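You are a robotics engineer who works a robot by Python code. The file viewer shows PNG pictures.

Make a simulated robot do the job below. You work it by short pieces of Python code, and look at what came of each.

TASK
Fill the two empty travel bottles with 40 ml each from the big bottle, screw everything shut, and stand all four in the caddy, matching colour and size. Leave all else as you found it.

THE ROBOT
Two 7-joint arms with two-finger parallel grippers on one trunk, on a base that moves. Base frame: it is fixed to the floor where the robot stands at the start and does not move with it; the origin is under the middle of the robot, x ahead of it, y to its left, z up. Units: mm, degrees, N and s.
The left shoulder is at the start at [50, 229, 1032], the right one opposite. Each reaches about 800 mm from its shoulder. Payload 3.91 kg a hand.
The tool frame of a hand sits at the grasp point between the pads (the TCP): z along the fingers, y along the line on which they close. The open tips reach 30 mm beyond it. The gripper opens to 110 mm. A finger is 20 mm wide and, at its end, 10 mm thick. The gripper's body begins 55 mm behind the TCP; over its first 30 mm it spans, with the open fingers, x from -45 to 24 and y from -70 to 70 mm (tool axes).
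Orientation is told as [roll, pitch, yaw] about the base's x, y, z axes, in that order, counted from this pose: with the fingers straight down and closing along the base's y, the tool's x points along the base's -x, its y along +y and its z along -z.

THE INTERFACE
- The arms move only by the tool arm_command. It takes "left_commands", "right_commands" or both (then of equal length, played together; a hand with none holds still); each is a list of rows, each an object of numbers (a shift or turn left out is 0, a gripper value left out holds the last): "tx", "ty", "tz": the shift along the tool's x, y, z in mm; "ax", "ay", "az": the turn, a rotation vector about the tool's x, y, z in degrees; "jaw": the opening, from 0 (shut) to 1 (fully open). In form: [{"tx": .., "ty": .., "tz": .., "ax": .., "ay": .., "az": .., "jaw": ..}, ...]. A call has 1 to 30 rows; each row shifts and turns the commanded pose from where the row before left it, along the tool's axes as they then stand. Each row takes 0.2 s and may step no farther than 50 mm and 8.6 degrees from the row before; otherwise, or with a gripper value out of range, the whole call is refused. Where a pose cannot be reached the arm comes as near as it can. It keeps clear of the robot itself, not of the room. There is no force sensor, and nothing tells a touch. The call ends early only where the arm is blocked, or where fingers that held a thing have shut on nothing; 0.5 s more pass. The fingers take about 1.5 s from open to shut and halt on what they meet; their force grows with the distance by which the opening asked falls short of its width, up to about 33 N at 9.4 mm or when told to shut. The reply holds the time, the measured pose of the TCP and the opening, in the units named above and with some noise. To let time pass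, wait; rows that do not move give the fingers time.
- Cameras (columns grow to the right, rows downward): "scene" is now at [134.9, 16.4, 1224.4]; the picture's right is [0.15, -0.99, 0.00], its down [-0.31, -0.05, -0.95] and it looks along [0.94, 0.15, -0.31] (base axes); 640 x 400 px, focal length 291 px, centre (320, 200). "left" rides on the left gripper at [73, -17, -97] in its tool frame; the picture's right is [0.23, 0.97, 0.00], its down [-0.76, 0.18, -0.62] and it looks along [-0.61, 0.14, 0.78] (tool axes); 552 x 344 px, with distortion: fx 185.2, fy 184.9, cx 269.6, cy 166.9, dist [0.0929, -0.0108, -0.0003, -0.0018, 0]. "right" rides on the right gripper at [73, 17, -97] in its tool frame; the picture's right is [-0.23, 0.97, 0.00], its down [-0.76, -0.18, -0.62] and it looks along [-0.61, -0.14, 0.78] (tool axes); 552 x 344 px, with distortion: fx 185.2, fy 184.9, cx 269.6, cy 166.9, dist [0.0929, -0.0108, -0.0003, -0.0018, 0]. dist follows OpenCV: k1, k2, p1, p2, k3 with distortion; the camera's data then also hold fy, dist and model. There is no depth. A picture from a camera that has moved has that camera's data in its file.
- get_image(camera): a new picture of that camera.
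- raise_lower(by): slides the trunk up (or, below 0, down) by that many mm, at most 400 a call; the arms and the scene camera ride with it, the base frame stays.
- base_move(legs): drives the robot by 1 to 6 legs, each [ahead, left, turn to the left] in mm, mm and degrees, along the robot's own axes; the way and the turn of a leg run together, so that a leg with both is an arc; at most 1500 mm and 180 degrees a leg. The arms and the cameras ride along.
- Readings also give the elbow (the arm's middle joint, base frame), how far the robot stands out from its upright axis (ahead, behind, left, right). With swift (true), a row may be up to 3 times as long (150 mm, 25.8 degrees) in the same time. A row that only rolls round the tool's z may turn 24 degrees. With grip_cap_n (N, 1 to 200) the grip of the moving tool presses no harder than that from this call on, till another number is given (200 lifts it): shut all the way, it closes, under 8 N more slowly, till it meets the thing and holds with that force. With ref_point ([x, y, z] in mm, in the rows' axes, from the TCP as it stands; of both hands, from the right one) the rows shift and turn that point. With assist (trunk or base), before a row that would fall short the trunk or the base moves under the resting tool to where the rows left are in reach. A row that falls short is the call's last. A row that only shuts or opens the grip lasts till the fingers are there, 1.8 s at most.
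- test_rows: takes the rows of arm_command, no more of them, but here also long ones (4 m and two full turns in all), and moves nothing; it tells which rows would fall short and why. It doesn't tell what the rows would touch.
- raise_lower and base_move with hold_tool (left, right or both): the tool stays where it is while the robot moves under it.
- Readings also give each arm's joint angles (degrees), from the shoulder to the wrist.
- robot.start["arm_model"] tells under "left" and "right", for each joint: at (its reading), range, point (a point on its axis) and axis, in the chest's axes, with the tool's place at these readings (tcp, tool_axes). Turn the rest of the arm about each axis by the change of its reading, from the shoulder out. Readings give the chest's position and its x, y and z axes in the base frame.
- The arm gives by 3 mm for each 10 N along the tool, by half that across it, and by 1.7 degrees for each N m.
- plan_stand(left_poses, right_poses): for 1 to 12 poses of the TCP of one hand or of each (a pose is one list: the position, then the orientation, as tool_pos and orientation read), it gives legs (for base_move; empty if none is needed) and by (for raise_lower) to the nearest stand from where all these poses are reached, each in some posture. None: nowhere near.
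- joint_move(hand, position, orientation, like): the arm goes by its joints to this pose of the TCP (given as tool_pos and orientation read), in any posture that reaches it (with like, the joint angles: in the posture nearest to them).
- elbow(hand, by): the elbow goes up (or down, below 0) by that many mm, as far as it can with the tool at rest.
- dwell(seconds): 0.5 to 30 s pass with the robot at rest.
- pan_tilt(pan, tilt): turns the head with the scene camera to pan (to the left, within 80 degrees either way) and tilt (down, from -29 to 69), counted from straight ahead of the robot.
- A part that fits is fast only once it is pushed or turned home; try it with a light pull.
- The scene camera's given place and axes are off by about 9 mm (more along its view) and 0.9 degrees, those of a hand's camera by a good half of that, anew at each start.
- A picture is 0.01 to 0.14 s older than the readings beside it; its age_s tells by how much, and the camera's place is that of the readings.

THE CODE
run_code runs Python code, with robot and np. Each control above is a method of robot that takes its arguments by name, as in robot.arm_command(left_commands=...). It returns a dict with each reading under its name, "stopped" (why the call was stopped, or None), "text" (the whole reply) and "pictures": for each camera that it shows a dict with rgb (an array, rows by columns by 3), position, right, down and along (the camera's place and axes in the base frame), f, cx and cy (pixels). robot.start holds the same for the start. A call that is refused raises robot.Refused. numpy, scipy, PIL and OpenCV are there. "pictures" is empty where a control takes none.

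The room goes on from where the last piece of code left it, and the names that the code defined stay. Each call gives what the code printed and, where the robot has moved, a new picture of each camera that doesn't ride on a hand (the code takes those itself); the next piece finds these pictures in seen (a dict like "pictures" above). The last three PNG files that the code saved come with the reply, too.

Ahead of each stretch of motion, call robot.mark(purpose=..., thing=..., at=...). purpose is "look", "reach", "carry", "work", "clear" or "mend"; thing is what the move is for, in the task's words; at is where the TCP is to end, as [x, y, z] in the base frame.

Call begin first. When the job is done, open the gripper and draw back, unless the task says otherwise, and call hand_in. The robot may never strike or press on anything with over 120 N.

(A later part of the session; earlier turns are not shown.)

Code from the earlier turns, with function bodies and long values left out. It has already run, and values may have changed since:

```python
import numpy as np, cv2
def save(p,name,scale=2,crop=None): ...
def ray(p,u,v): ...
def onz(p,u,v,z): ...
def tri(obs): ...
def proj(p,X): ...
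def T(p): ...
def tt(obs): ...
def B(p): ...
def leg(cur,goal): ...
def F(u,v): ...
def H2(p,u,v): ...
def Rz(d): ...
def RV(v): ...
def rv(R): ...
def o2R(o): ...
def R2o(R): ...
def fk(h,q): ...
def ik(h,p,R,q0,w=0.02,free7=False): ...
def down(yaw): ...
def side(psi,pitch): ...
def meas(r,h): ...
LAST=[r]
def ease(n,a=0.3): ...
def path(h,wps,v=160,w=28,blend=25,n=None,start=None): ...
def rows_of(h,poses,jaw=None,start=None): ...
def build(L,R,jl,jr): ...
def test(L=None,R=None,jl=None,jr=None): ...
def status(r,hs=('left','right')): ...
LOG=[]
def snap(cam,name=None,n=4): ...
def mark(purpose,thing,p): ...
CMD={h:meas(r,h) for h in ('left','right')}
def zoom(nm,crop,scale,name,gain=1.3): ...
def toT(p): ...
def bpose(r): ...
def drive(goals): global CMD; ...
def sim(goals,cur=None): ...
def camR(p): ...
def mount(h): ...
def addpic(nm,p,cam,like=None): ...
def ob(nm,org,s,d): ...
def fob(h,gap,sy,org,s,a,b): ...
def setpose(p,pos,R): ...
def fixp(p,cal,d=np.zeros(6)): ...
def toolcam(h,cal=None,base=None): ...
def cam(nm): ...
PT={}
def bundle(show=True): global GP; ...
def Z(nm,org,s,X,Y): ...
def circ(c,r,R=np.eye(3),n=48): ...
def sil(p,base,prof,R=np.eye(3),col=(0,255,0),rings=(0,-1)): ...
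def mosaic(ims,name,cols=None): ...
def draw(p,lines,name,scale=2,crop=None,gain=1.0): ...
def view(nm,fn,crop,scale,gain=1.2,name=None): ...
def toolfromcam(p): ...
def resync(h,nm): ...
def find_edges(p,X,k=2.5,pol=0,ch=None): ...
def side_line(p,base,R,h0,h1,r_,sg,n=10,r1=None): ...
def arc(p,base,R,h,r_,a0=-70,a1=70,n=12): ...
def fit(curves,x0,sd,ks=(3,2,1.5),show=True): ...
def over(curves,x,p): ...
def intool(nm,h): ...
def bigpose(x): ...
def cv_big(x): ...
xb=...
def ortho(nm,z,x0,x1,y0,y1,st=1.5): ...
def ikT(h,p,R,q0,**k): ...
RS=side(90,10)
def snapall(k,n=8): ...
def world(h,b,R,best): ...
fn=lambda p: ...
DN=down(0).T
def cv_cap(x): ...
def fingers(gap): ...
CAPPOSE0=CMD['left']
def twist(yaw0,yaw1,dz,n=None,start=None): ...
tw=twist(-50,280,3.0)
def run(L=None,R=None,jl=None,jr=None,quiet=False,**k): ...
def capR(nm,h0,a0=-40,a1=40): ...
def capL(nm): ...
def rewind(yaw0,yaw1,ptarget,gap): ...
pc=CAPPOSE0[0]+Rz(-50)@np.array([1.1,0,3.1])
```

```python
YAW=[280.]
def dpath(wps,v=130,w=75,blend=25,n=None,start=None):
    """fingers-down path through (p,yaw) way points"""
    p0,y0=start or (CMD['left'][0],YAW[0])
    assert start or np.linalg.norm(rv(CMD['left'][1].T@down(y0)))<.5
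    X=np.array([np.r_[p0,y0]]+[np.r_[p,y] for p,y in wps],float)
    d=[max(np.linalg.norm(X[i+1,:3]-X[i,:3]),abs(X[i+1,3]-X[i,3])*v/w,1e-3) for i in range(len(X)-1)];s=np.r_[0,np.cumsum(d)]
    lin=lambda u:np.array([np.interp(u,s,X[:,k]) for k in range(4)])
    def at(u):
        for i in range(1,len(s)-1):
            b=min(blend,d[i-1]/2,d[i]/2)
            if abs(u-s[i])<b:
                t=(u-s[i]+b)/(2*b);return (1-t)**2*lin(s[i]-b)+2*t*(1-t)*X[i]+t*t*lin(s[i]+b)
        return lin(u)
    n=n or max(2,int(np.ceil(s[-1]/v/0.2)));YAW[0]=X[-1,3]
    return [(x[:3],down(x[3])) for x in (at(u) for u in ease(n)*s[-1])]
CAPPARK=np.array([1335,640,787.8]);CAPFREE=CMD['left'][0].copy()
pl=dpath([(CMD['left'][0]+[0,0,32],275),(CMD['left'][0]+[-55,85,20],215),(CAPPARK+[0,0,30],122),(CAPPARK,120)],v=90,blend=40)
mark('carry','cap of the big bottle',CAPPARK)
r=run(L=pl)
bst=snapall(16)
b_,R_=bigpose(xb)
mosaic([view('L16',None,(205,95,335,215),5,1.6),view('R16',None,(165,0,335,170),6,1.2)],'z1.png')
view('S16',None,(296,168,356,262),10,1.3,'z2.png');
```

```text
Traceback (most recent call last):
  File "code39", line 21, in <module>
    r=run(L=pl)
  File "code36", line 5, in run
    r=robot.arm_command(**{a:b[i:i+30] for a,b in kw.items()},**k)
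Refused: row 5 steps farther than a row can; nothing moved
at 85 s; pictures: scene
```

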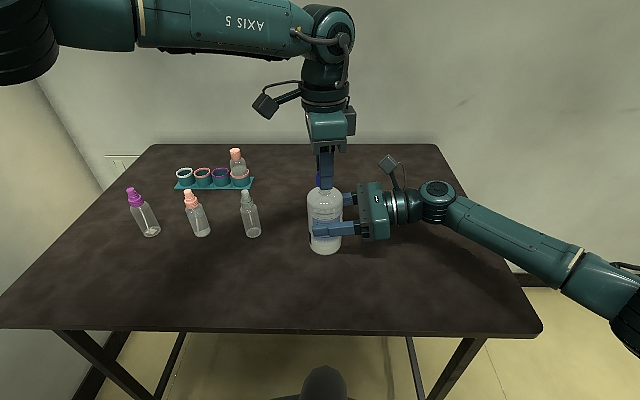

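```python
YAW[0]=280.
pl=dpath([(CMD['left'][0]+[0,0,32],272),(CMD['left'][0]+[-55,85,20],237),(CAPPARK+[0,0,30],185),(CAPPARK,180)],v=90,w=30,blend=40)
print(len(pl),max(abs(a['az']) for a in rows_of('left',pl)))
r=run(L=pl)
bst=snapall(16)
b_,R_=bigpose(xb)
mosaic([view('L16',None,(205,95,335,215),4,1.6),view('R16',None,(165,0,335,170),5,1.2)],'z1.png')
view('S16',None,(296,168,356,262),10,1.3,'z2.png');
```

```text
19 8.264487997293406
t 88.9
left pos [1334.65  638.38  790.7 ] err [-0.35 -1.62  2.9 ] rot err [-0.  -0.1  0. ] gap 27.1 q [112.0, 43.4, -126.8, 116.6, -84.4, 64.3, 68.8] elbow [1216.79  883.97 1109.5 ]
right best-cmd [ 1.19 -0.18  1.41] [0.1  0.04 0.04]
left best-cmd [-0.23 -1.65  2.58] [-0.01 -0.05 -0.03]
at 89 s; pictures: scene, z1.png, z2.png
```

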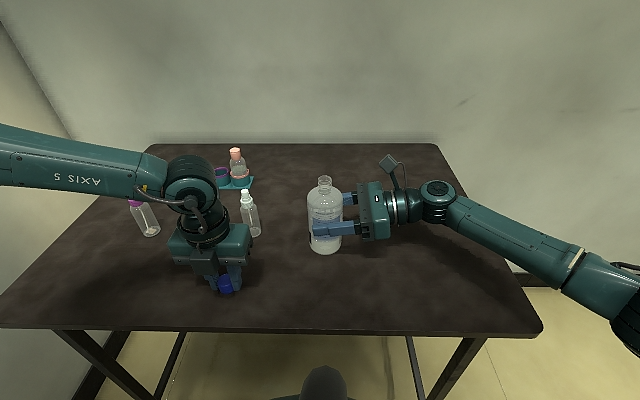

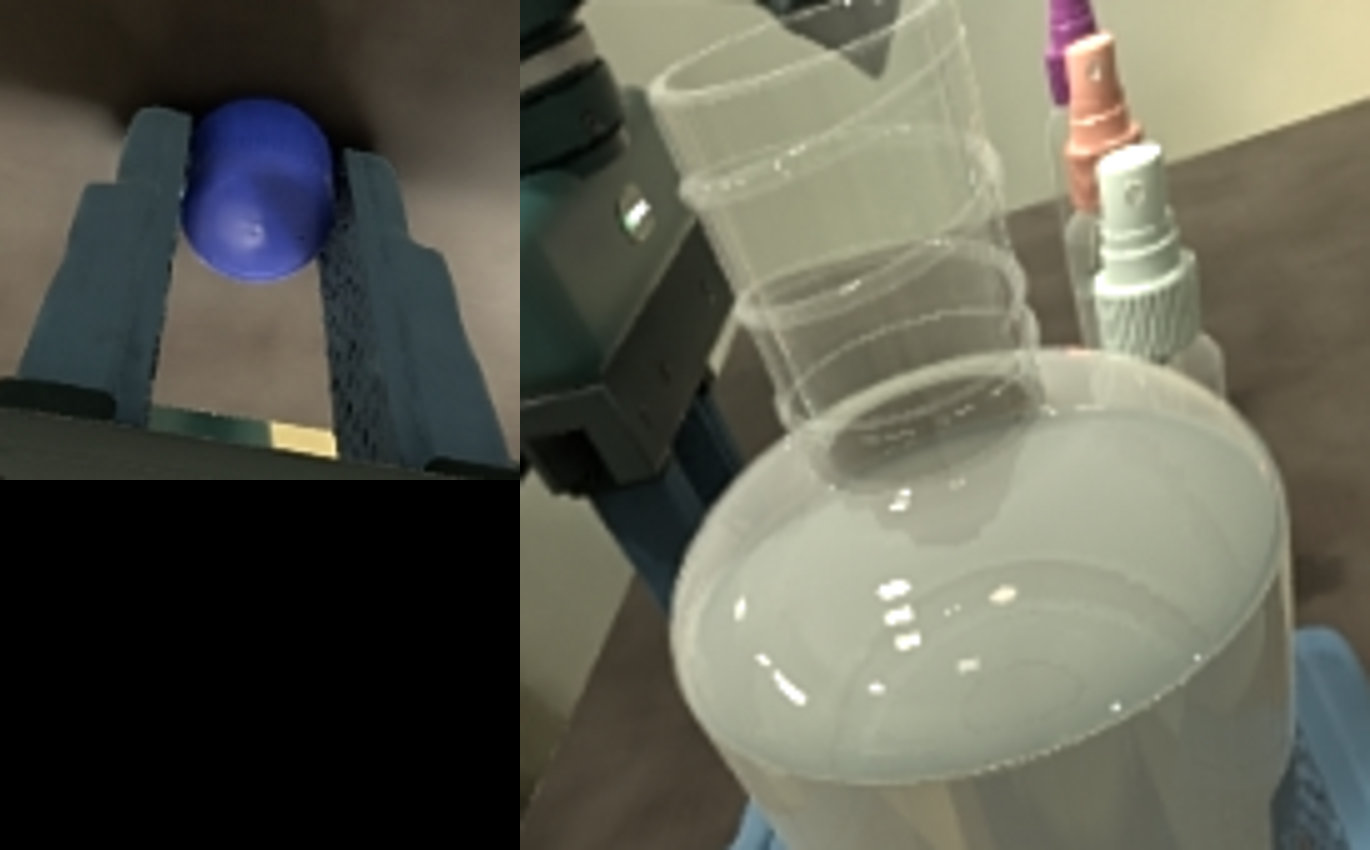

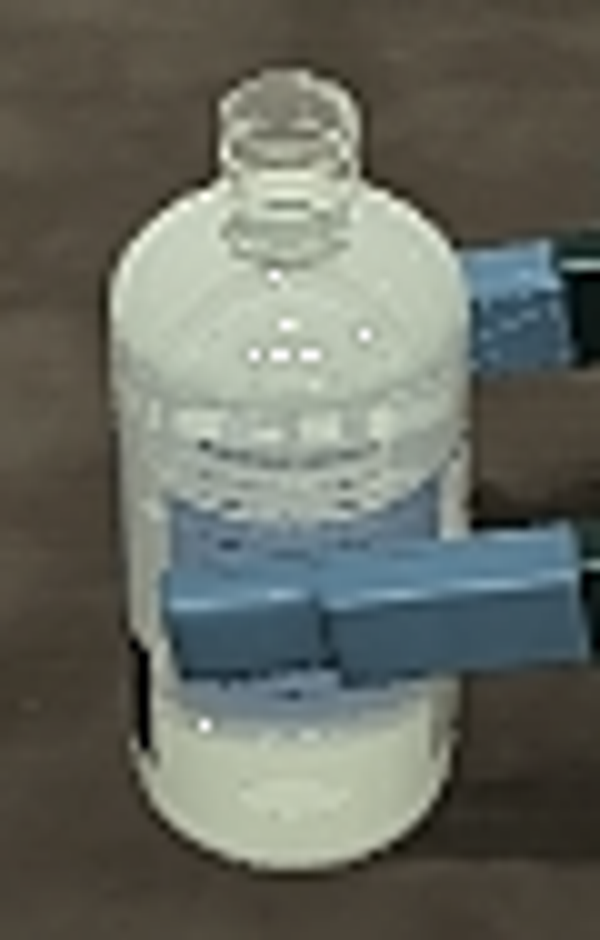

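```python
def bigliq(nm,h0,x=None,show=True):
    p=intool(nm,'right');b,R=bigpose(x or xb)
    cv=lambda y:[(p,arc(p,b,R,y['h'],y['r'],-60,60,20),0,1),(p,arc(p,b,R,y['h'],y['r'],100,160,8),0,1),(p,arc(p,b,R,y['h'],y['r'],205,260,8),0,1)]
    y=fit(cv,dict(h=h0,r=31),dict(h=5,r=2),ks=(3,2,1.5),show=show);return y,over(cv,y,p)
yl,ov=bigliq('R16',119)
p=intool('R16','right')
cv=lambda y:[(p,arc(p,b_,R_,y['h'],y['r'],-160,-100,8),0,1)]+[(p,side_line(p,b_,R_,y['h']-5,y['h']-1,y['r'],s,n=5),0,1) for s in (1,-1)]
ym=fit(cv,dict(h=162,r=10.8),dict(h=5,r=2),ks=(2,1.5))
PB=[(0.7,28),(2,31),(5,32),(121,32),(125,31),(129,28),(132,23),(134.5,15),(137,11),(ym['h'],ym['r'])]
mosaic([view(p,lambda q:ov+[(circ(b_+R_[:,2]*h,r_,R_),(255,0,0)) for h,r_ in PB[4:7]+PB[-2:]],(165,0,335,170),6,1.2),view(intool('S16','right'),lambda q:sil(q,b_,PB,R_,rings=(1,-1)),(296,168,356,262),6,1.2)],'z1.png')
PS=[(0,14),(2,16),(66,16),(70,14.5),(73,10),(73,11.2),(86,11.2),(87,8),(94,8),(95,6.7),(111.5,6.7)]
def trav(p): return sum([sil(p,[PT[k][0],PT[k][1],756],PS,rings=(1,5,6,-1)) for k in ('wt','pt','ut')],[])
mosaic([view('R2',trav,(220,72,280,200),7,1.2),view('L10',trav,(365,0,480,45),7,1.5),view('R16',trav,(260,0,320,85),7,1.2),view('S2',trav,(165,225,335,292),5.5,1.2)],'z2.png',2)
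```

```text
h=120.26(0.05), r=31.23(0.05)
  res 18:-0.07/0.36 8:-0.04/0.59 6:0.47/0.66
h=161.34(0.07), r=11.21(0.06)
  res 3:-0.09/0.42 4:-0.26/0.15 5:-0.19/0.33
at 89 s; pictures: z1.png, z2.png
```

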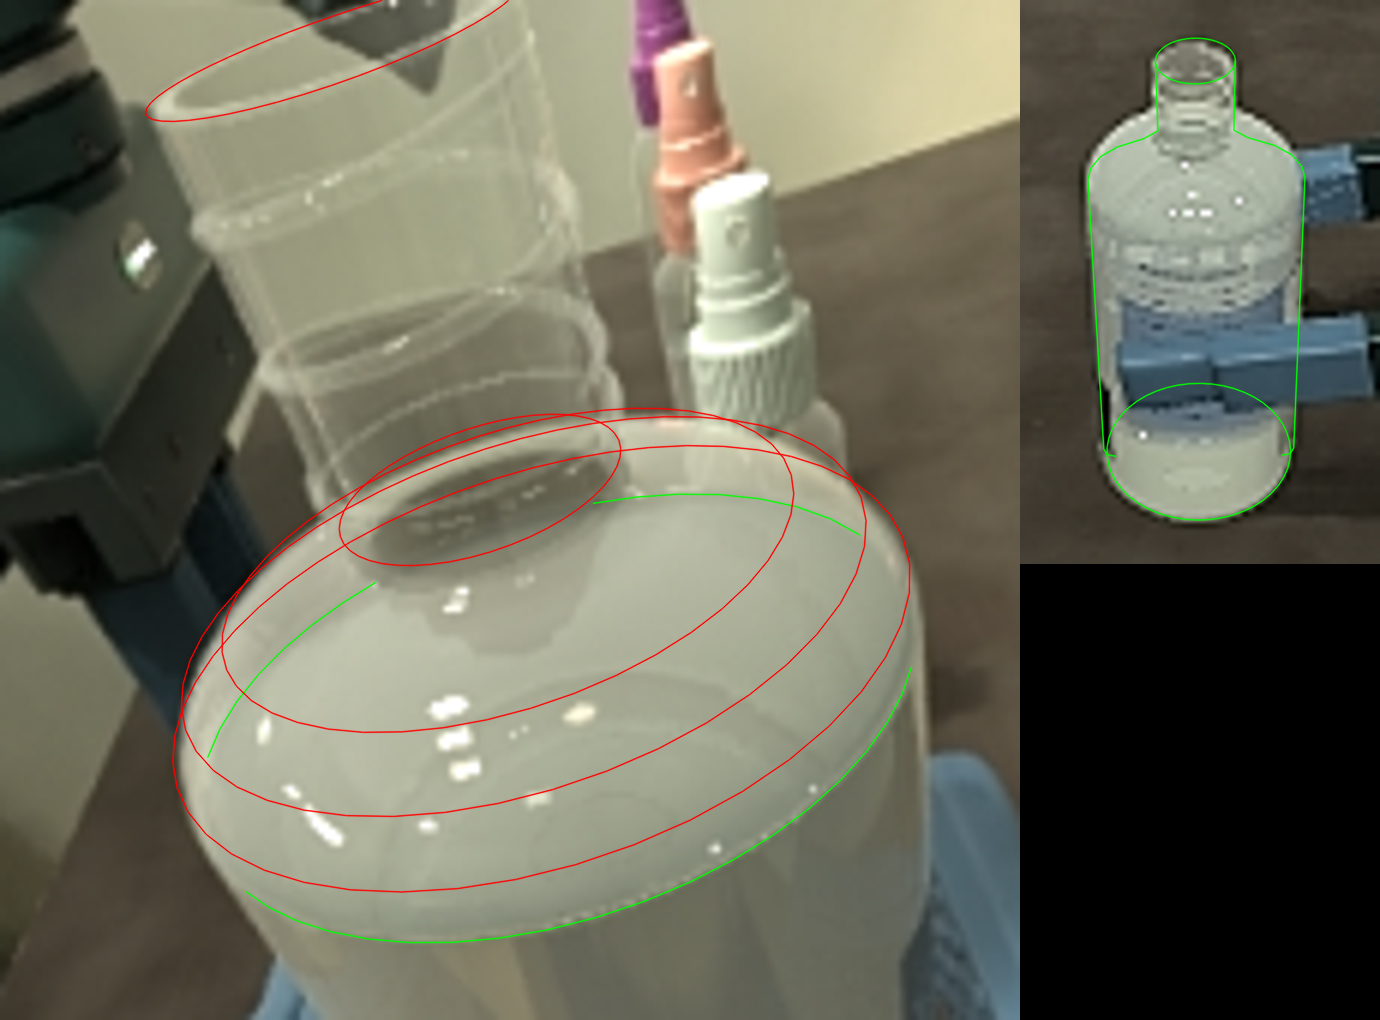

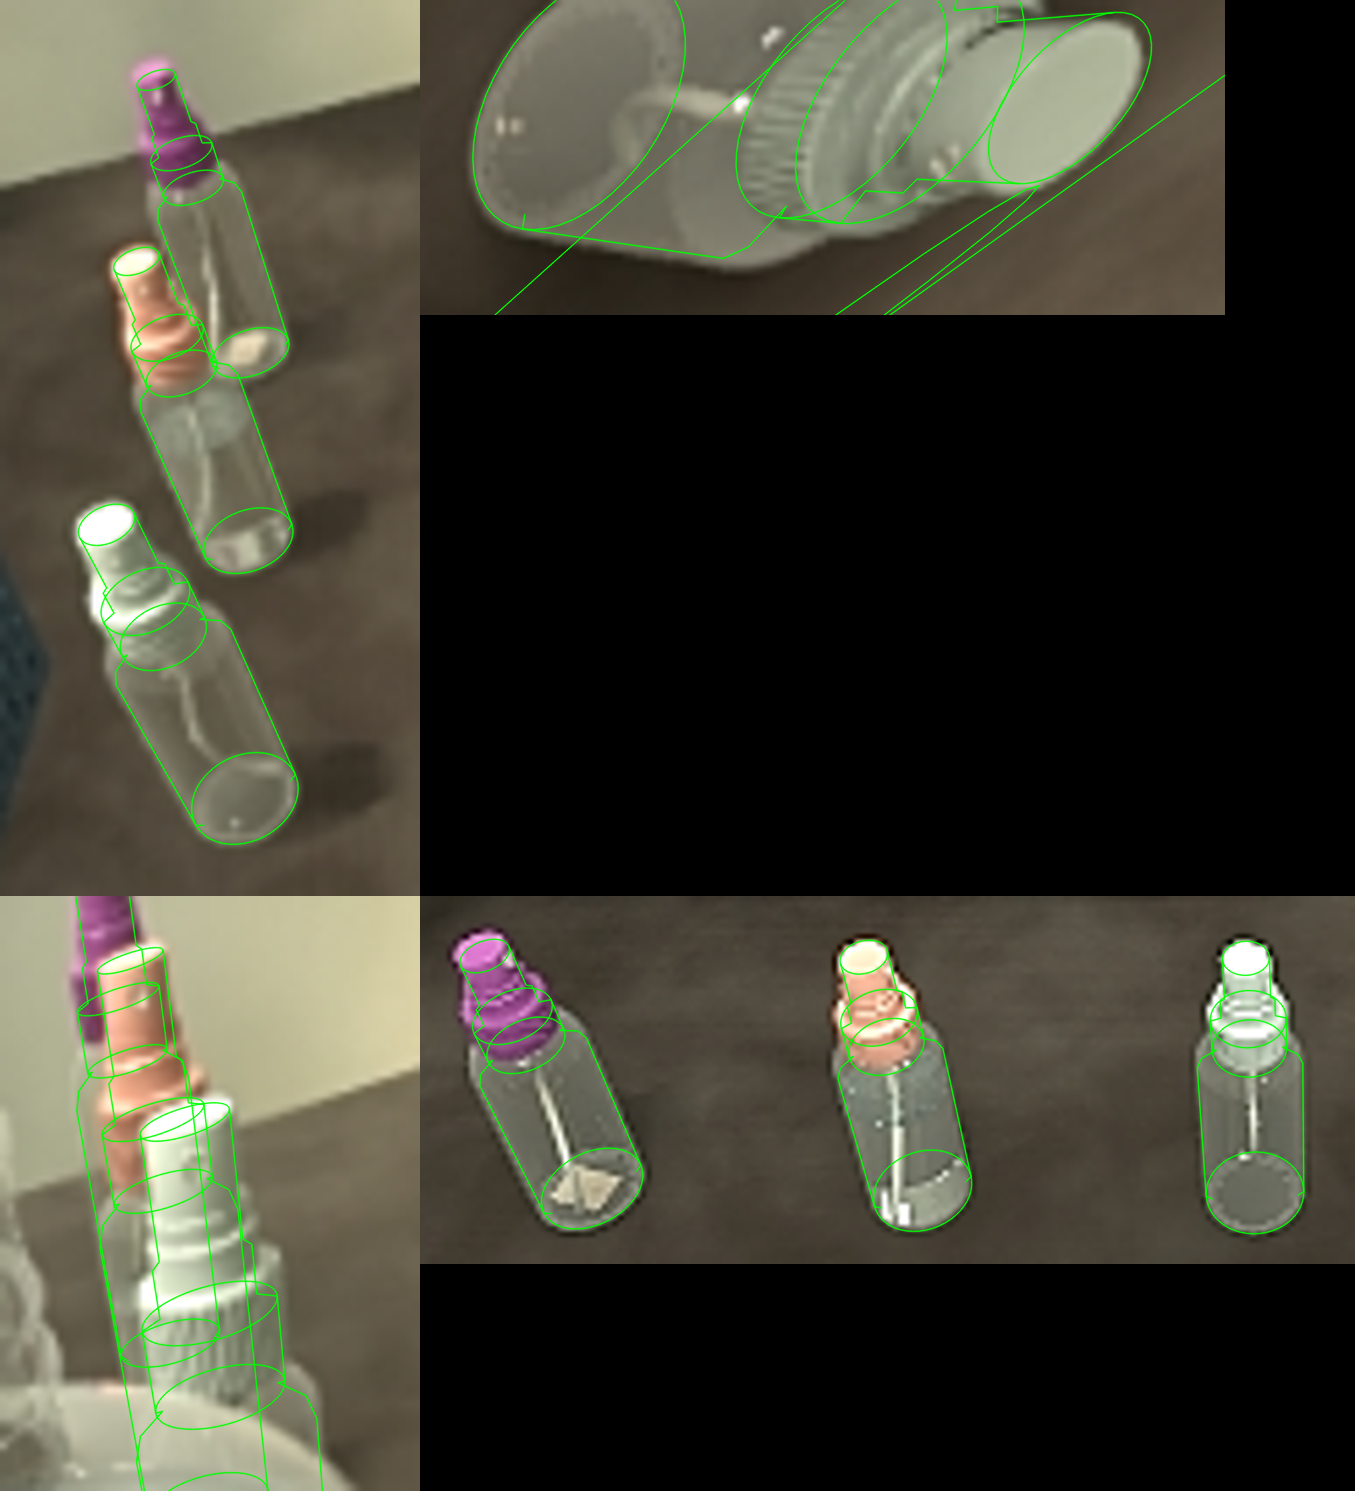

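```python
ZT=756.;W=np.array([1312,470,ZT]);GK=CMD['right'][0].copy();CAPPARKcmd=CMD['left'][0].copy()
GW=W+[0,0,44]-15*RS[:,2]-[1,0,1]
mark('clear','big bottle and its cap',GK)
r=run(L=[CMD['left']],R=[CMD['right']],jl=44,jr=88,quiet=True)
bst=snapall(17,4);bigliq('R17',120)
wp=np.array([PT['wt'][0],PT['wt'][1],0])+[1,1,0]
pl=dpath([(CAPPARKcmd+[0,0,60],165),(CAPPARKcmd+[40,0,122],90),(wp+[0,0,904],-22)],v=100,w=60,blend=40)
pr=path('right',[(GK+[0,-82,8],RS),(GW+[0,-72,14],RS),(GW-48*RS[:,2],RS)],n=len(pl),blend=30)
test(L=pl,R=pr)
mark('reach','white travel bottle',wp+[0,0,862])
r=run(L=pl,R=pr,jr={8:56},swift=True)
bst=snapall(18)
PS=[(0,14),(2,16),(69,16),(72,14.5),(74,10),(74.5,11.4),(90,11.4),(91,8),(96,8),(97,6.7),(111.5,6.7)]
fn=lambda p:sil(p,[PT['wt'][0],PT['wt'][1],ZT],PS,rings=(1,5,6,-1))
view('L18',fn,(205,55,335,185),8,1.5,'z1.png');
```

```text
right best-cmd [ 0.17 -0.84 -0.67] [0.14 0.11 0.08]
left best-cmd [-0.32 -1.67  2.58] [-0.01 -0.05 -0.04]
h=121.19(0.05), r=31.30(0.05)
  res 18:-0.02/0.21 8:-0.06/0.60 6:0.30/0.74
every row is in reach
t 93.9
left pos [1469.51  622.99  904.7 ] err [-1.61 -0.11  0.7 ] rot err [-0.13 -0.06 -0.1 ] gap 44.2 q [105.9, 32.8, -103.2, 80.7, -76.1, 87.7, -153.9] elbow [1252.25  831.46 1101.5 ]
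right pos [1312.22  407.44  810.3 ] err [ 1.22 -0.52  0.36] rot err [ 0.   -0.14  0.41] gap 55.9 q [41.8, 50.3, -65.4, 107.9, 138.3, -40.0, 94.1] elbow [1108.6    -0.13  878.9 ]
right best-cmd [ 1.25 -0.48  1.01] [-0.01 -0.11  0.41]
left best-cmd [-1.2  -0.67  1.33] [-0.13 -0.06 -0.07]
at 94 s; pictures: scene, z1.png
```

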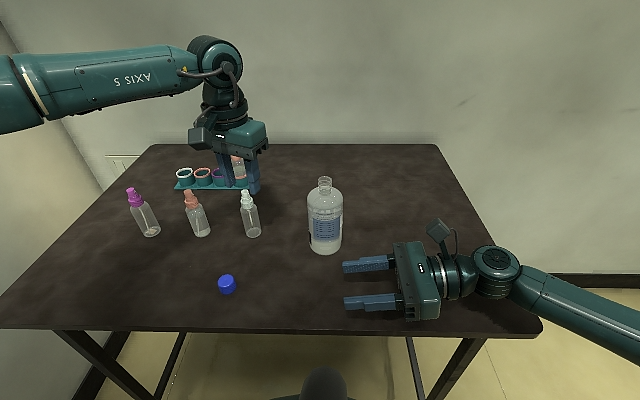

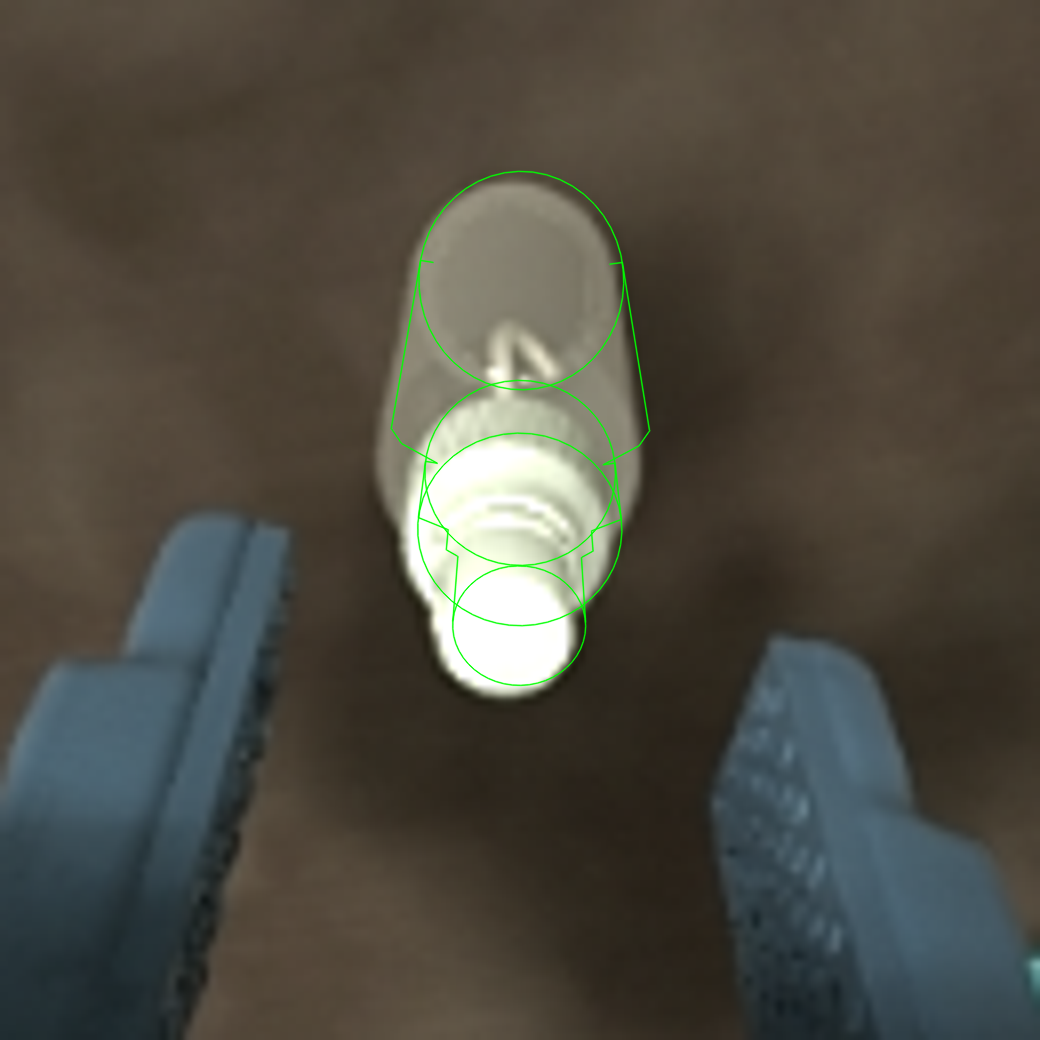

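```python
DIM={'w':dict(rb=16,top=111.3,rh=6.9,c0=74.5,c1=90,rc=11.5),'p':dict(rb=16,top=111.3,rh=6.9,c0=74.5,c1=90,rc=11.5),'u':dict(rb=16.4,top=114.2,rh=7.1,c0=76.5,c1=92.4,rc=11.8)}
def sprayL(nm,k,x0,y0,z0,zsd=.7,top=True):
    p=intool(nm,'left');d=DIM[k]
    def cv(x):
        b=DN@np.array([x['x'],x['y'],x['z']])
        o=[(p,arc(p,b,DN,2.5,x['rb']-.3,-70,70),0,1)]+[(p,side_line(p,b,DN,10,60,x['rb'],s,n=8),0,1) for s in (1,-1)]
        if top: o+=[(p,arc(p,b,DN,d['top']-.5,x['rh'],105,255),0,1)]
        return o
    x=fit(cv,dict(x=x0,y=y0,z=z0,rb=d['rb'],rh=d['rh']),dict(x=3,y=3,z=zsd,rb=.5,rh=.5))
    return x,over(cv,x,p),p
x,ov,p=sprayL('L18','w',1,-1.5,ZT-bst['left'][0][2])
mosaic([view(p,lambda q:ov,(225,65,315,155),6,1.2),view('R18',None,(200,0,500,200),2.7,1.2)],'z1.png')
```

```text
x=0.79(0.30), y=-0.76(0.10), z=-149.22(0.65), rb=16.22(0.13), rh=7.01(0.21)
  res 12:-0.05/0.14 8:0.10/0.10 8:0.06/0.13 12:-0.00/0.20
at 94 s; pictures: z1.png
```

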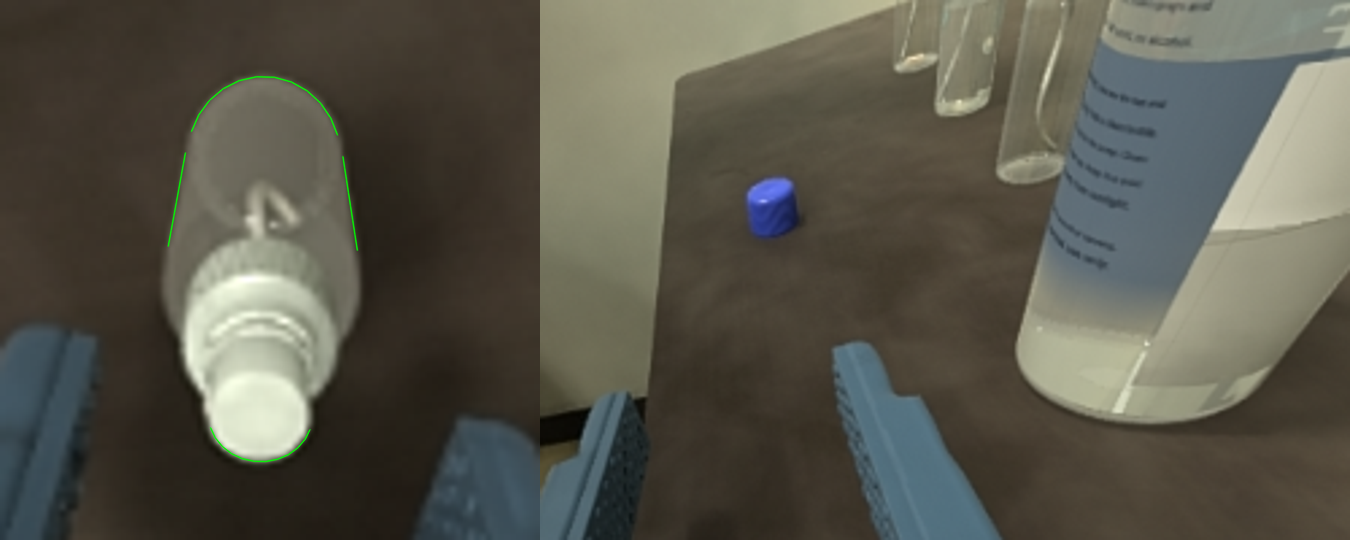

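```python
WHITE0=CMD['left'][0]+Rz(YAW[0])@np.array([x['x'],x['y'],x['z']+106.0])
pl=dpath([(WHITE0,-22)],v=45);pl+=[pl[-1]]
r=run(L=pl,jl={len(pl)-1:0})
bst=snapall(19)
xw,ov,p=sprayL('L19','w',0,0,-106)
view(p,lambda q:ov,(205,75,335,205),7,1.2,'z1.png');
```

```text
t 95.9
left pos [1470.81  620.26  862.  ] err [-0.75 -1.84  1.22] rot err [-0.04 -0.09  0.  ] gap 22.5 q [101.6, 32.8, -104.5, 81.5, -79.1, 83.4, -153.0] elbow [1259.36  834.51 1081.1 ]
right best-cmd [ 1.3  -0.62  0.96] [ 0.04 -0.1   0.45]
left best-cmd [-0.15 -1.65  1.32] [-0.   -0.07  0.04]
x=-0.41(0.32), y=0.47(0.11), z=-106.07(0.62), rb=16.14(0.13), rh=7.38(0.34)
  res 12:-0.04/0.27 8:0.14/0.39 8:0.09/0.23 11:0.13/0.74
at 96 s; pictures: scene, z1.png
```

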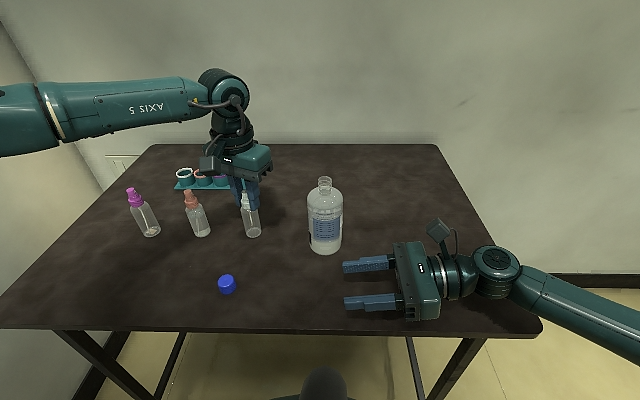

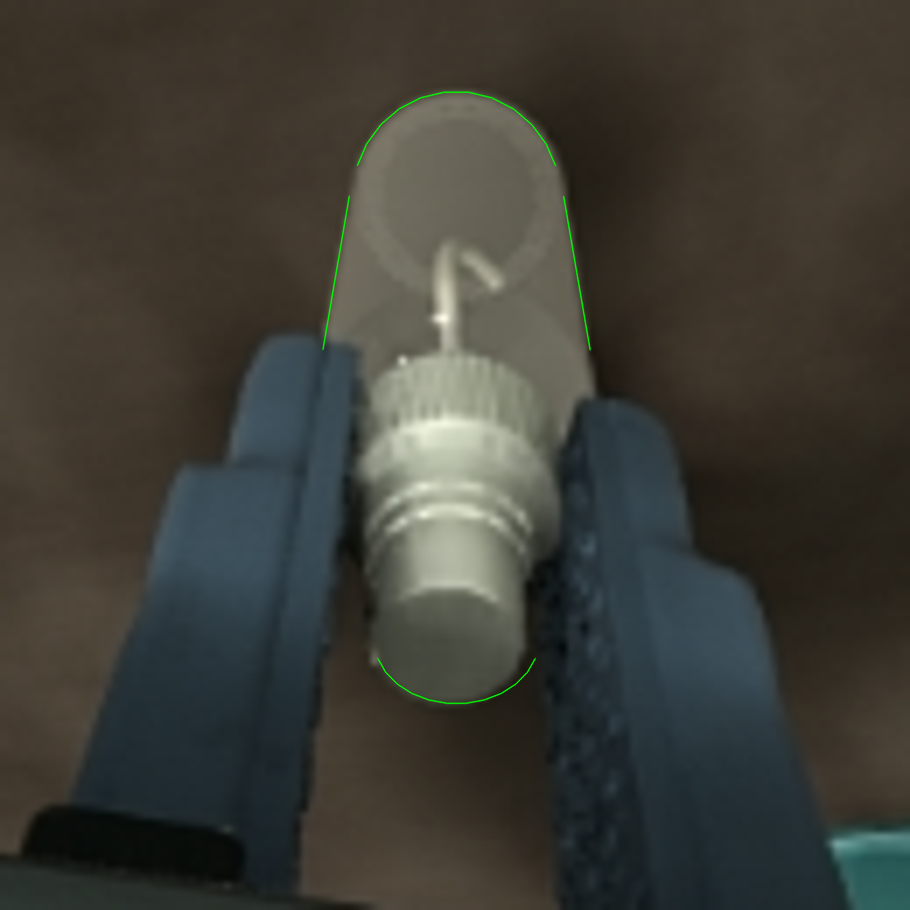

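```python
LW=np.array([W[0]+.3,W[1]+1.5,WHITE0[2]])
pl=dpath([(WHITE0+[-4,0,28],-24),((WHITE0+LW)/2+[-15,15,30],-46),(LW+[0,0,22],-67),(LW,-68)],v=85,w=30,blend=40)
pr=[CMD['right']]*(len(pl)-5)+path('right',[(GW,RS)],n=6)
test(L=pl,R=pr)
mark('carry','white travel bottle',LW)
r=run(L=pl,R=pr)
bst=snapall(20)
def sprayR(nm,k,x0=0,y0=14.8,z0=-46.6,show=True):
    p=intool(nm,'right');d=DIM[k]
    def cv(x):
        b,R=bigpose(x)
        return [(p,arc(p,b,R,1.5,x['rb']-.6,-50,50),0,1)]+[(p,side_line(p,b,R,h0,h1,x['rb'],s,n=8),0,1) for s in (1,-1) for h0,h1 in ((5,24),(58,68))]
    x=fit(cv,dict(x=x0,y=y0,z=z0,ax=0,ay=0,rb=d['rb']),dict(x=3,y=3,z=2,ax=.4,ay=1,rb=.02),ks=(4,2,1.5),show=show)
    return x,over(cv,x,p),p
DIM['w']['rb']=16.15
x,ov,p=sprayR('R20','w')
view(p,lambda q:ov,(175,0,355,215),5,1.3,'z1.png');
```

```text
every row is in reach
t 99.6
left pos [1311.38  472.15  862.5 ] err [-0.92  0.65  1.72] rot err [-0.39  0.17  0.2 ] gap 22.5 q [103.2, 20.0, -100.2, 107.7, -79.6, 80.6, -160.1] elbow [1278.84  768.08 1095.6 ]
right pos [1310.68  454.89  802.5 ] err [-0.32 -0.34  0.9 ] rot err [ 0.1  -0.12  0.51] gap 55.9 q [43.9, 43.5, -69.6, 107.0, 132.9, -34.3, 98.4] elbow [1131.13   31.16  864.  ]
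right best-cmd [ 0.47 -0.12  0.74] [ 0.01 -0.1   0.43]
left best-cmd [-0.69  0.05  2.03] [-0.38  0.17  0.13]
x=0.60(0.06), y=17.46(0.26), z=-44.31(0.64), ax=-0.44(0.44), ay=-0.24(0.12), rb=16.15(0.02)
  res 12:-0.00/0.12 8:-0.05/0.11 8:0.04/0.10 8:0.09/0.07 8:-0.05/0.09
at 100 s; pictures: scene, z1.png
```

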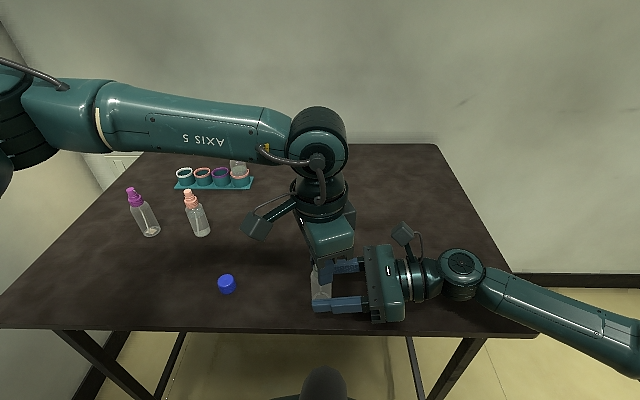

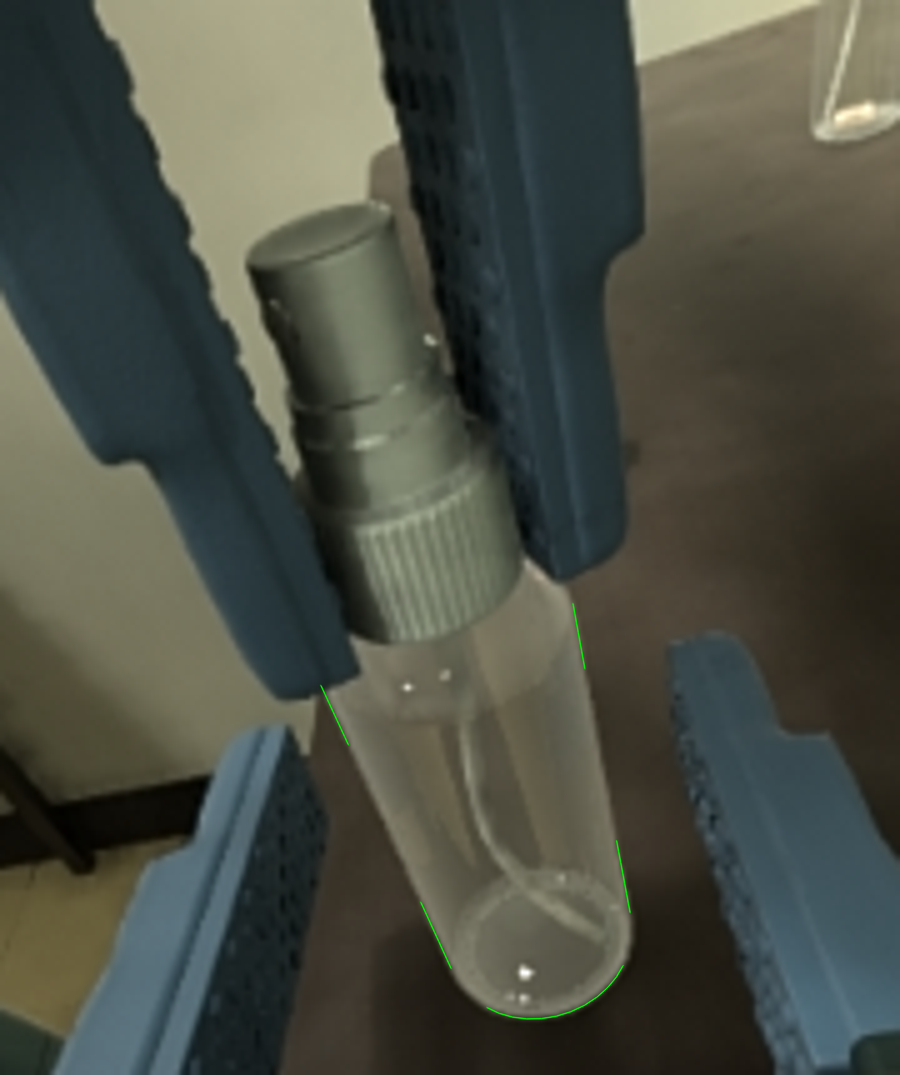

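```python
def twist(yaw1,dz,n=None):
    p0=CMD['left'][0];yaw0=YAW[0];n=n or max(3,int(np.ceil(abs(yaw1-yaw0)/14)));YAW[0]=yaw1
    assert np.linalg.norm(rv(CMD['left'][1].T@down(yaw0)))<.5
    return [(p0+[0,0,dz*u],down(yaw0+(yaw1-yaw0)*u)) for u in ease(n,0.25)]
def rewind(yaw1,ptarget,gap):
    p0=CMD['left'][0];yaw0=YAW[0];n=int(np.ceil(abs(yaw1-yaw0)/18));YAW[0]=yaw1
    ps=[CMD['left']]+[(p0+(ptarget-p0)*u,down(yaw0+(yaw1-yaw0)*u)) for u in ease(n,0.22)];ps+=[ps[-1]]
    return run(L=ps,jl={0:gap,len(ps)-1:0})
def collarR(nm,k,x,h0,show=True):
    p=intool(nm,'right');b,R=bigpose(x)
    cv=lambda y:[(p,arc(p,b,R,y['h'],DIM[k]['rc'],-25,25),0,1)]
    y=fit(cv,dict(h=h0),dict(h=5),ks=(4,2),show=show);return y['h'],over(cv,y,p)
mark('work','unscrew the sprayer of the white travel bottle',LW)
pr=[(CMD['right'][0]+[.4,0,0],RS)]*2
r=run(R=pr,jr={1:0})
bst=snapall(21);xw,ov,p=sprayR('R21','w',0,17.4,-44.5);hw0,ov2=collarR('R21','w',xw,74.5)
im0=view(p,lambda q:ov+ov2,(195,20,325,215),4,1.3)
tw=twist(258,2.9);t_=robot.test_rows(left_commands=rows_of('left',tw))['text'];print(t_)
if 'every row' in t_:
    r=run(L=tw)
    bst=snapall(22);x,ov,p=sprayR('R22','w',0,17.4,-44.5);h,ov2=collarR('R22','w',xw,hw0+2.9)
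    mosaic([im0,view(p,lambda q:ov+ov2,(195,20,325,215),4,1.3)],'z1.png')
```

```text
t 100.9
right pos [1311.12  454.5   802.1 ] err [-0.28 -0.72  0.5 ] rot err [-0.1  -0.07  0.01] gap 31.9 q [44.4, 43.7, -70.5, 106.9, 133.9, -33.6, 97.6] elbow [1133.69   26.84  867.2 ]
right best-cmd [ 0.05 -0.37  0.43] [-0.04 -0.06  0.  ]
left best-cmd [-0.72  0.12  1.34] [0.15 0.18 0.04]
x=-0.01(0.06), y=18.23(0.28), z=-46.44(0.84), ax=1.48(0.59), ay=0.35(0.15), rb=16.15(0.02)
  res 12:-0.07/0.32 8:0.23/0.11 8:-0.08/0.10 8:-0.05/0.05 8:0.08/0.19
h=73.58(0.26)
  res 6:0.02/0.81
every row is in reach
t 106.1
left pos [1310.75  471.84  865.2 ] err [-1.55  0.34  1.52] rot err [ 0.2  -0.04 -0.3 ] gap 22.5 q [132.8, 5.5, -131.7, 107.6, -49.3, 51.6, 150.5] elbow [1226.66  696.66 1234.9 ]
right best-cmd [ 0.02 -0.29  0.41] [-0.02 -0.18  0.15]
left best-cmd [-1.17 -0.76  1.05] [ 0.21 -0.01 -0.3 ]
x=-0.01(0.07), y=18.26(0.27), z=-46.66(0.84), ax=1.57(0.58), ay=0.46(0.15), rb=16.15(0.02)
  res 12:-0.06/0.27 8:0.23/0.08 8:-0.10/0.13 8:-0.07/0.05 8:0.08/0.13
h=79.28(0.09)
  res 12:0.20/0.59
at 106 s; pictures: scene, z1.png
```

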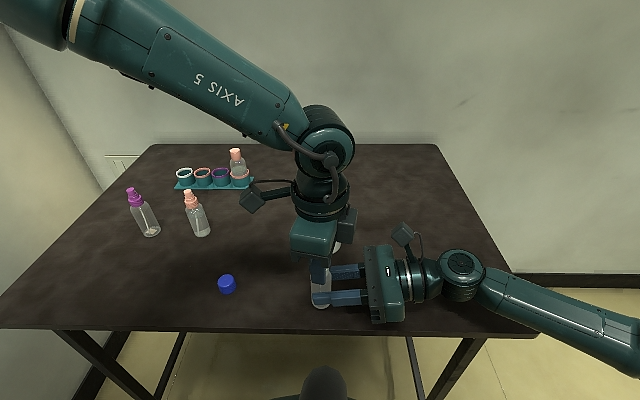

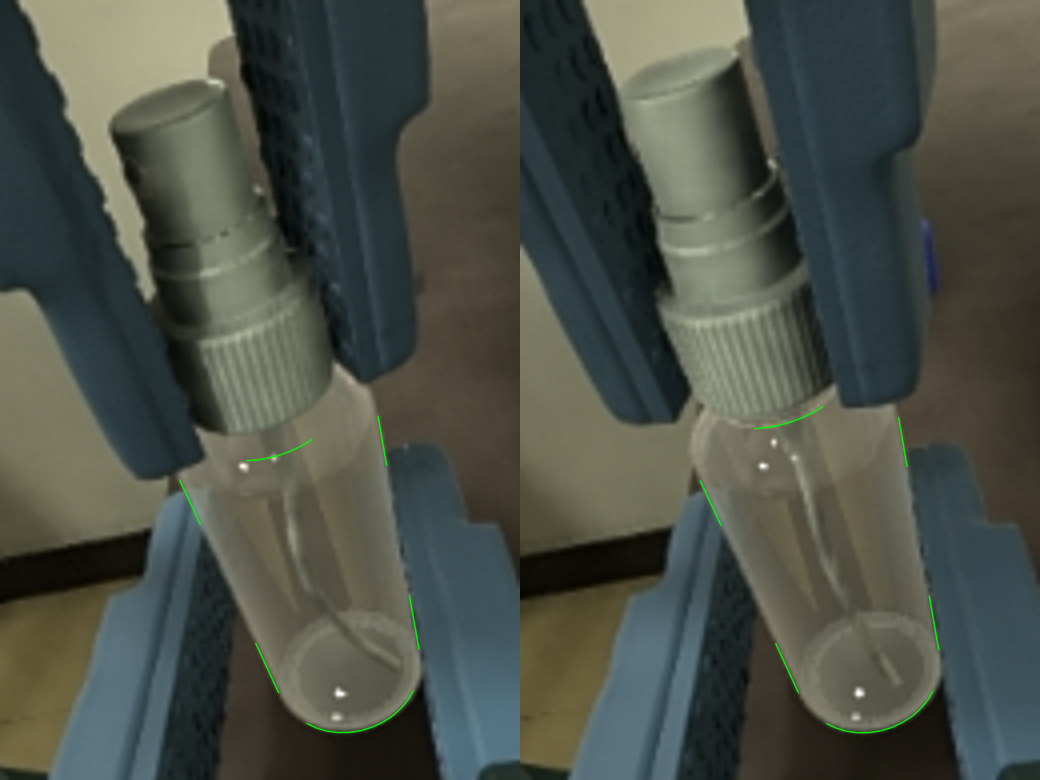

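```python
def sprayR(nm,k,x0=0,y0=17.4,z0=-45,show=True,axsd=.15):
    p=intool(nm,'right');d=DIM[k]
    def cv(x):
        b,R=bigpose(x)
        return [(p,arc(p,b,R,1.5,x['rb']-.6,-50,50),0,1)]+[(p,side_line(p,b,R,h0,h1,x['rb'],s,n=8),0,1) for s in (1,-1) for h0,h1 in ((5,24),(58,68))]
    x=fit(cv,dict(x=x0,y=y0,z=z0,ax=0,ay=0,rb=d['rb']),dict(x=3,y=3,z=2,ax=axsd,ay=1,rb=.02),ks=(3,2,1.5),show=show)
    return x,over(cv,x,p),p
xw,ov,p=sprayR('R21','w');hw0,o1=collarR('R21','w',xw,76);h,o2=collarR('R22','w',xw,79)
mosaic([view(p,lambda q:ov+o1,(215,80,315,160),6,1.3),view(intool('R22','right'),lambda q:ov+o2,(215,80,315,160),6,1.3)],'z1.png')
```

```text
x=-0.02(0.08), y=18.38(0.32), z=-45.27(0.63), ax=0.18(0.27), ay=0.05(0.14), rb=16.15(0.02)
  res 12:-0.03/0.27 8:0.41/0.13 8:-0.18/0.15 8:-0.13/0.07 8:0.20/0.20
h=76.62(0.08)
  res 12:-0.11/0.43
h=77.66(0.28)
  res 12:0.53/1.55
at 106 s; pictures: z1.png
```

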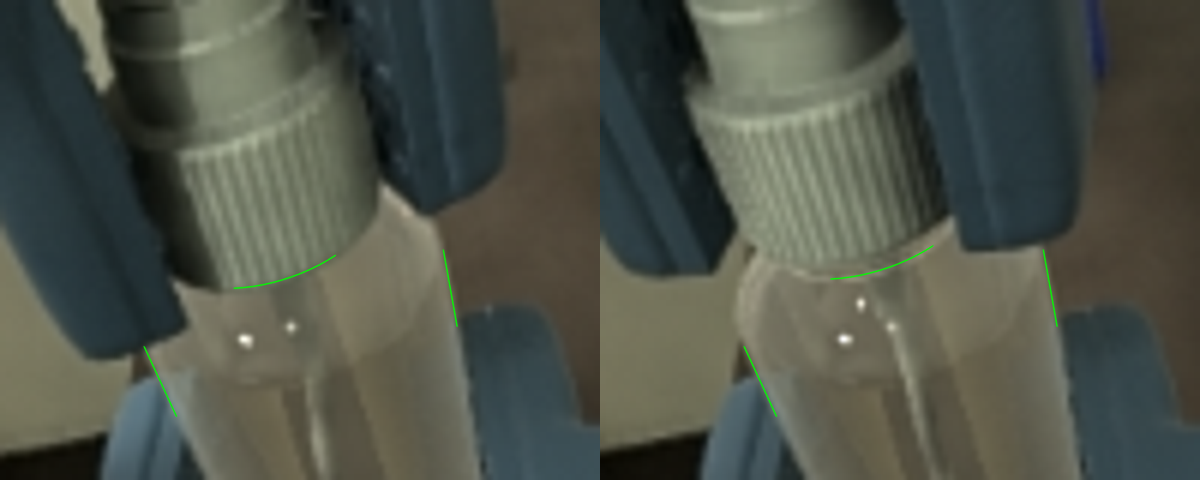

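```python
def headR(nm,k,x,h0,show=True):
    p=intool(nm,'right');b,R=bigpose(x)
    cv=lambda y:[(p,arc(p,b,R,y['h'],DIM[k]['rh']-.3,140,225),0,1)]
    y=fit(cv,dict(h=h0),dict(h=5),ks=(5,2),show=show);return y['h'],over(cv,y,p)
HW0,_=headR('R21','w',xw,111);h1,_=headR('R22','w',xw,114)
r=rewind(-68,LW+[0,0,h1-HW0+.5],33)
bst=snapall(23,4);headR('R23','w',xw,114);sprayL('L23','w',0,0,-109.5,top=False)
r=run(L=twist(258,5.0))
bst=snapall(24);h2,o2=headR('R24','w',xw,118.3)
mosaic([view(intool('R24','right'),lambda q:o2,(195,10,325,215),4,1.3),view('L24',None,(205,75,335,205),6,1.3)],'z1.png')
```

```text
h=111.20(0.03)
  res 12:0.00/0.10
h=114.11(0.03)
  res 12:-0.01/0.16
t 111.2
left pos [1311.63  471.39  866.2 ] err [-0.67 -0.11  2.01] rot err [-0.04  0.09  0.  ] gap 22.4 q [102.5, 20.1, -98.9, 107.5, -79.9, 82.1, -160.1] elbow [1280.92  770.43 1093.2 ]
right best-cmd [ 0.39 -0.39  0.8 ] [ 0.05 -0.07  0.03]
left best-cmd [-0.86 -0.19  1.37] [-0.06  0.19  0.05]
h=114.11(0.03)
  res 12:-0.00/0.06
x=0.40(0.33), y=0.95(0.12), z=-109.47(0.69), rb=16.26(0.15), rh=6.90(0.50)
  res 11:0.09/0.36 7:-0.13/0.66 8:-0.09/0.29
t 116.3
left pos [1310.8  470.7  870.2] err [-1.5  -0.8   1.01] rot err [-0.1   0.02 -0.1 ] gap 22.3 q [133.2, 6.2, -131.2, 107.8, -49.0, 52.1, 150.5] elbow [1221.72  700.2  1234.7 ]
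right best-cmd [ 0.22 -0.31  0.88] [ 0.02 -0.11  0.1 ]
left best-cmd [-0.98 -0.89  1.1 ] [-0.1  -0.   -0.06]
h=117.22(0.04)
  res 12:-0.03/0.57
at 116 s; pictures: scene, z1.png
```

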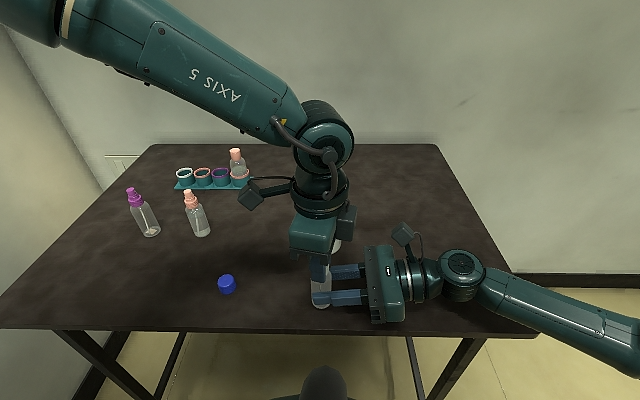

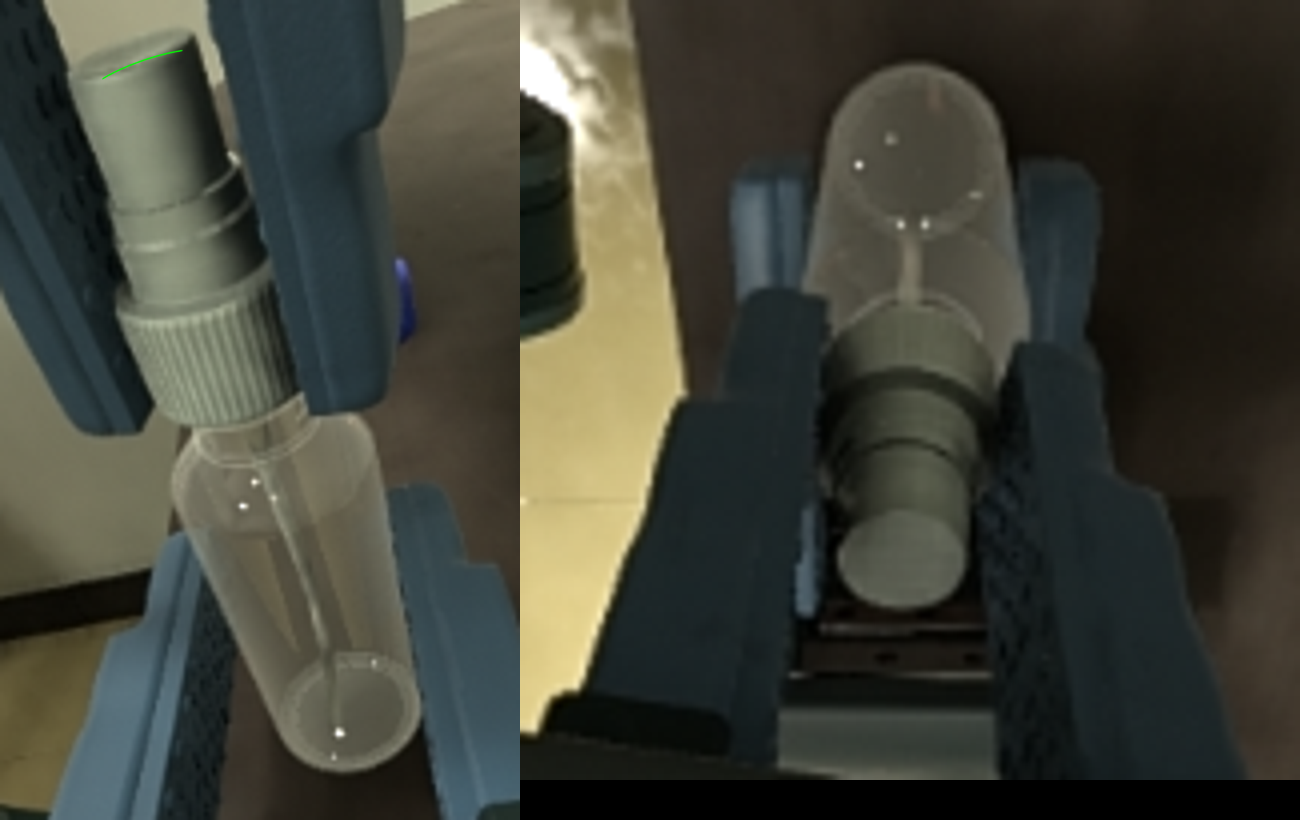

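```python
def headR(nm,k,x,h0,show=True,ks=(2.5,1.5)):
    p=intool(nm,'right');b,R=bigpose(x)
    cv=lambda y:[(p,arc(p,b,R,y['h'],DIM[k]['rh']-.3,140,225),0,1)]
    y=fit(cv,dict(h=h0),dict(h=5),ks=ks,show=show);return y['h'],over(cv,y,p)
h2,o2=headR('R24','w',xw,119.1)
def inbottle(nm,x):
    p=intool(nm,'right');b,R=bigpose(x);return setpose(p,R.T@(p['position']-b),R.T@camR(p))
def onplane(p,u,v,az):
    o,d=ray(p,u,v);n=Rz(az)[:,1];X=o-d*(o@n)/(d@n);return Rz(az).T@X
p=inbottle('R21',xw)
pts=[(466,712),(468,770),(478,820),(497,860),(530,893),(570,920),(602,937)]
for az in (-15,-25):
    print(az,np.array([onplane(p,175+(u-3)/5-.5,v/5-.5,az)[[0,2]] for u,v in pts]).T)
az=-17;tube=np.array([onplane(p,175+(u-3)/5-.5,v/5-.5,az) for u,v in pts])
mosaic([view(inbottle(nm,xw),lambda q:[(tube@Rz(az+a).T+[0,0,dz],(255,0,0))],(235,120,315,210),5.5,1.6) for nm,a,dz in (('R21',0,0),('R22',326,2.9),('R24',652,h2-HW0))],'z1.png')
```

```text
h=118.98(0.03)
  res 12:-0.10/0.44
-15 [[-0.18 -2.66 -3.77 -2.89  0.94  6.57 11.43]
 [55.41 44.21 33.17 23.36 14.73  7.43  2.79]]
-25 [[-0.19 -2.96 -4.2  -3.21  1.04  7.16 12.33]
 [55.37 43.67 32.32 22.65 14.98  9.25  6.03]]
at 116 s; pictures: z1.png
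```

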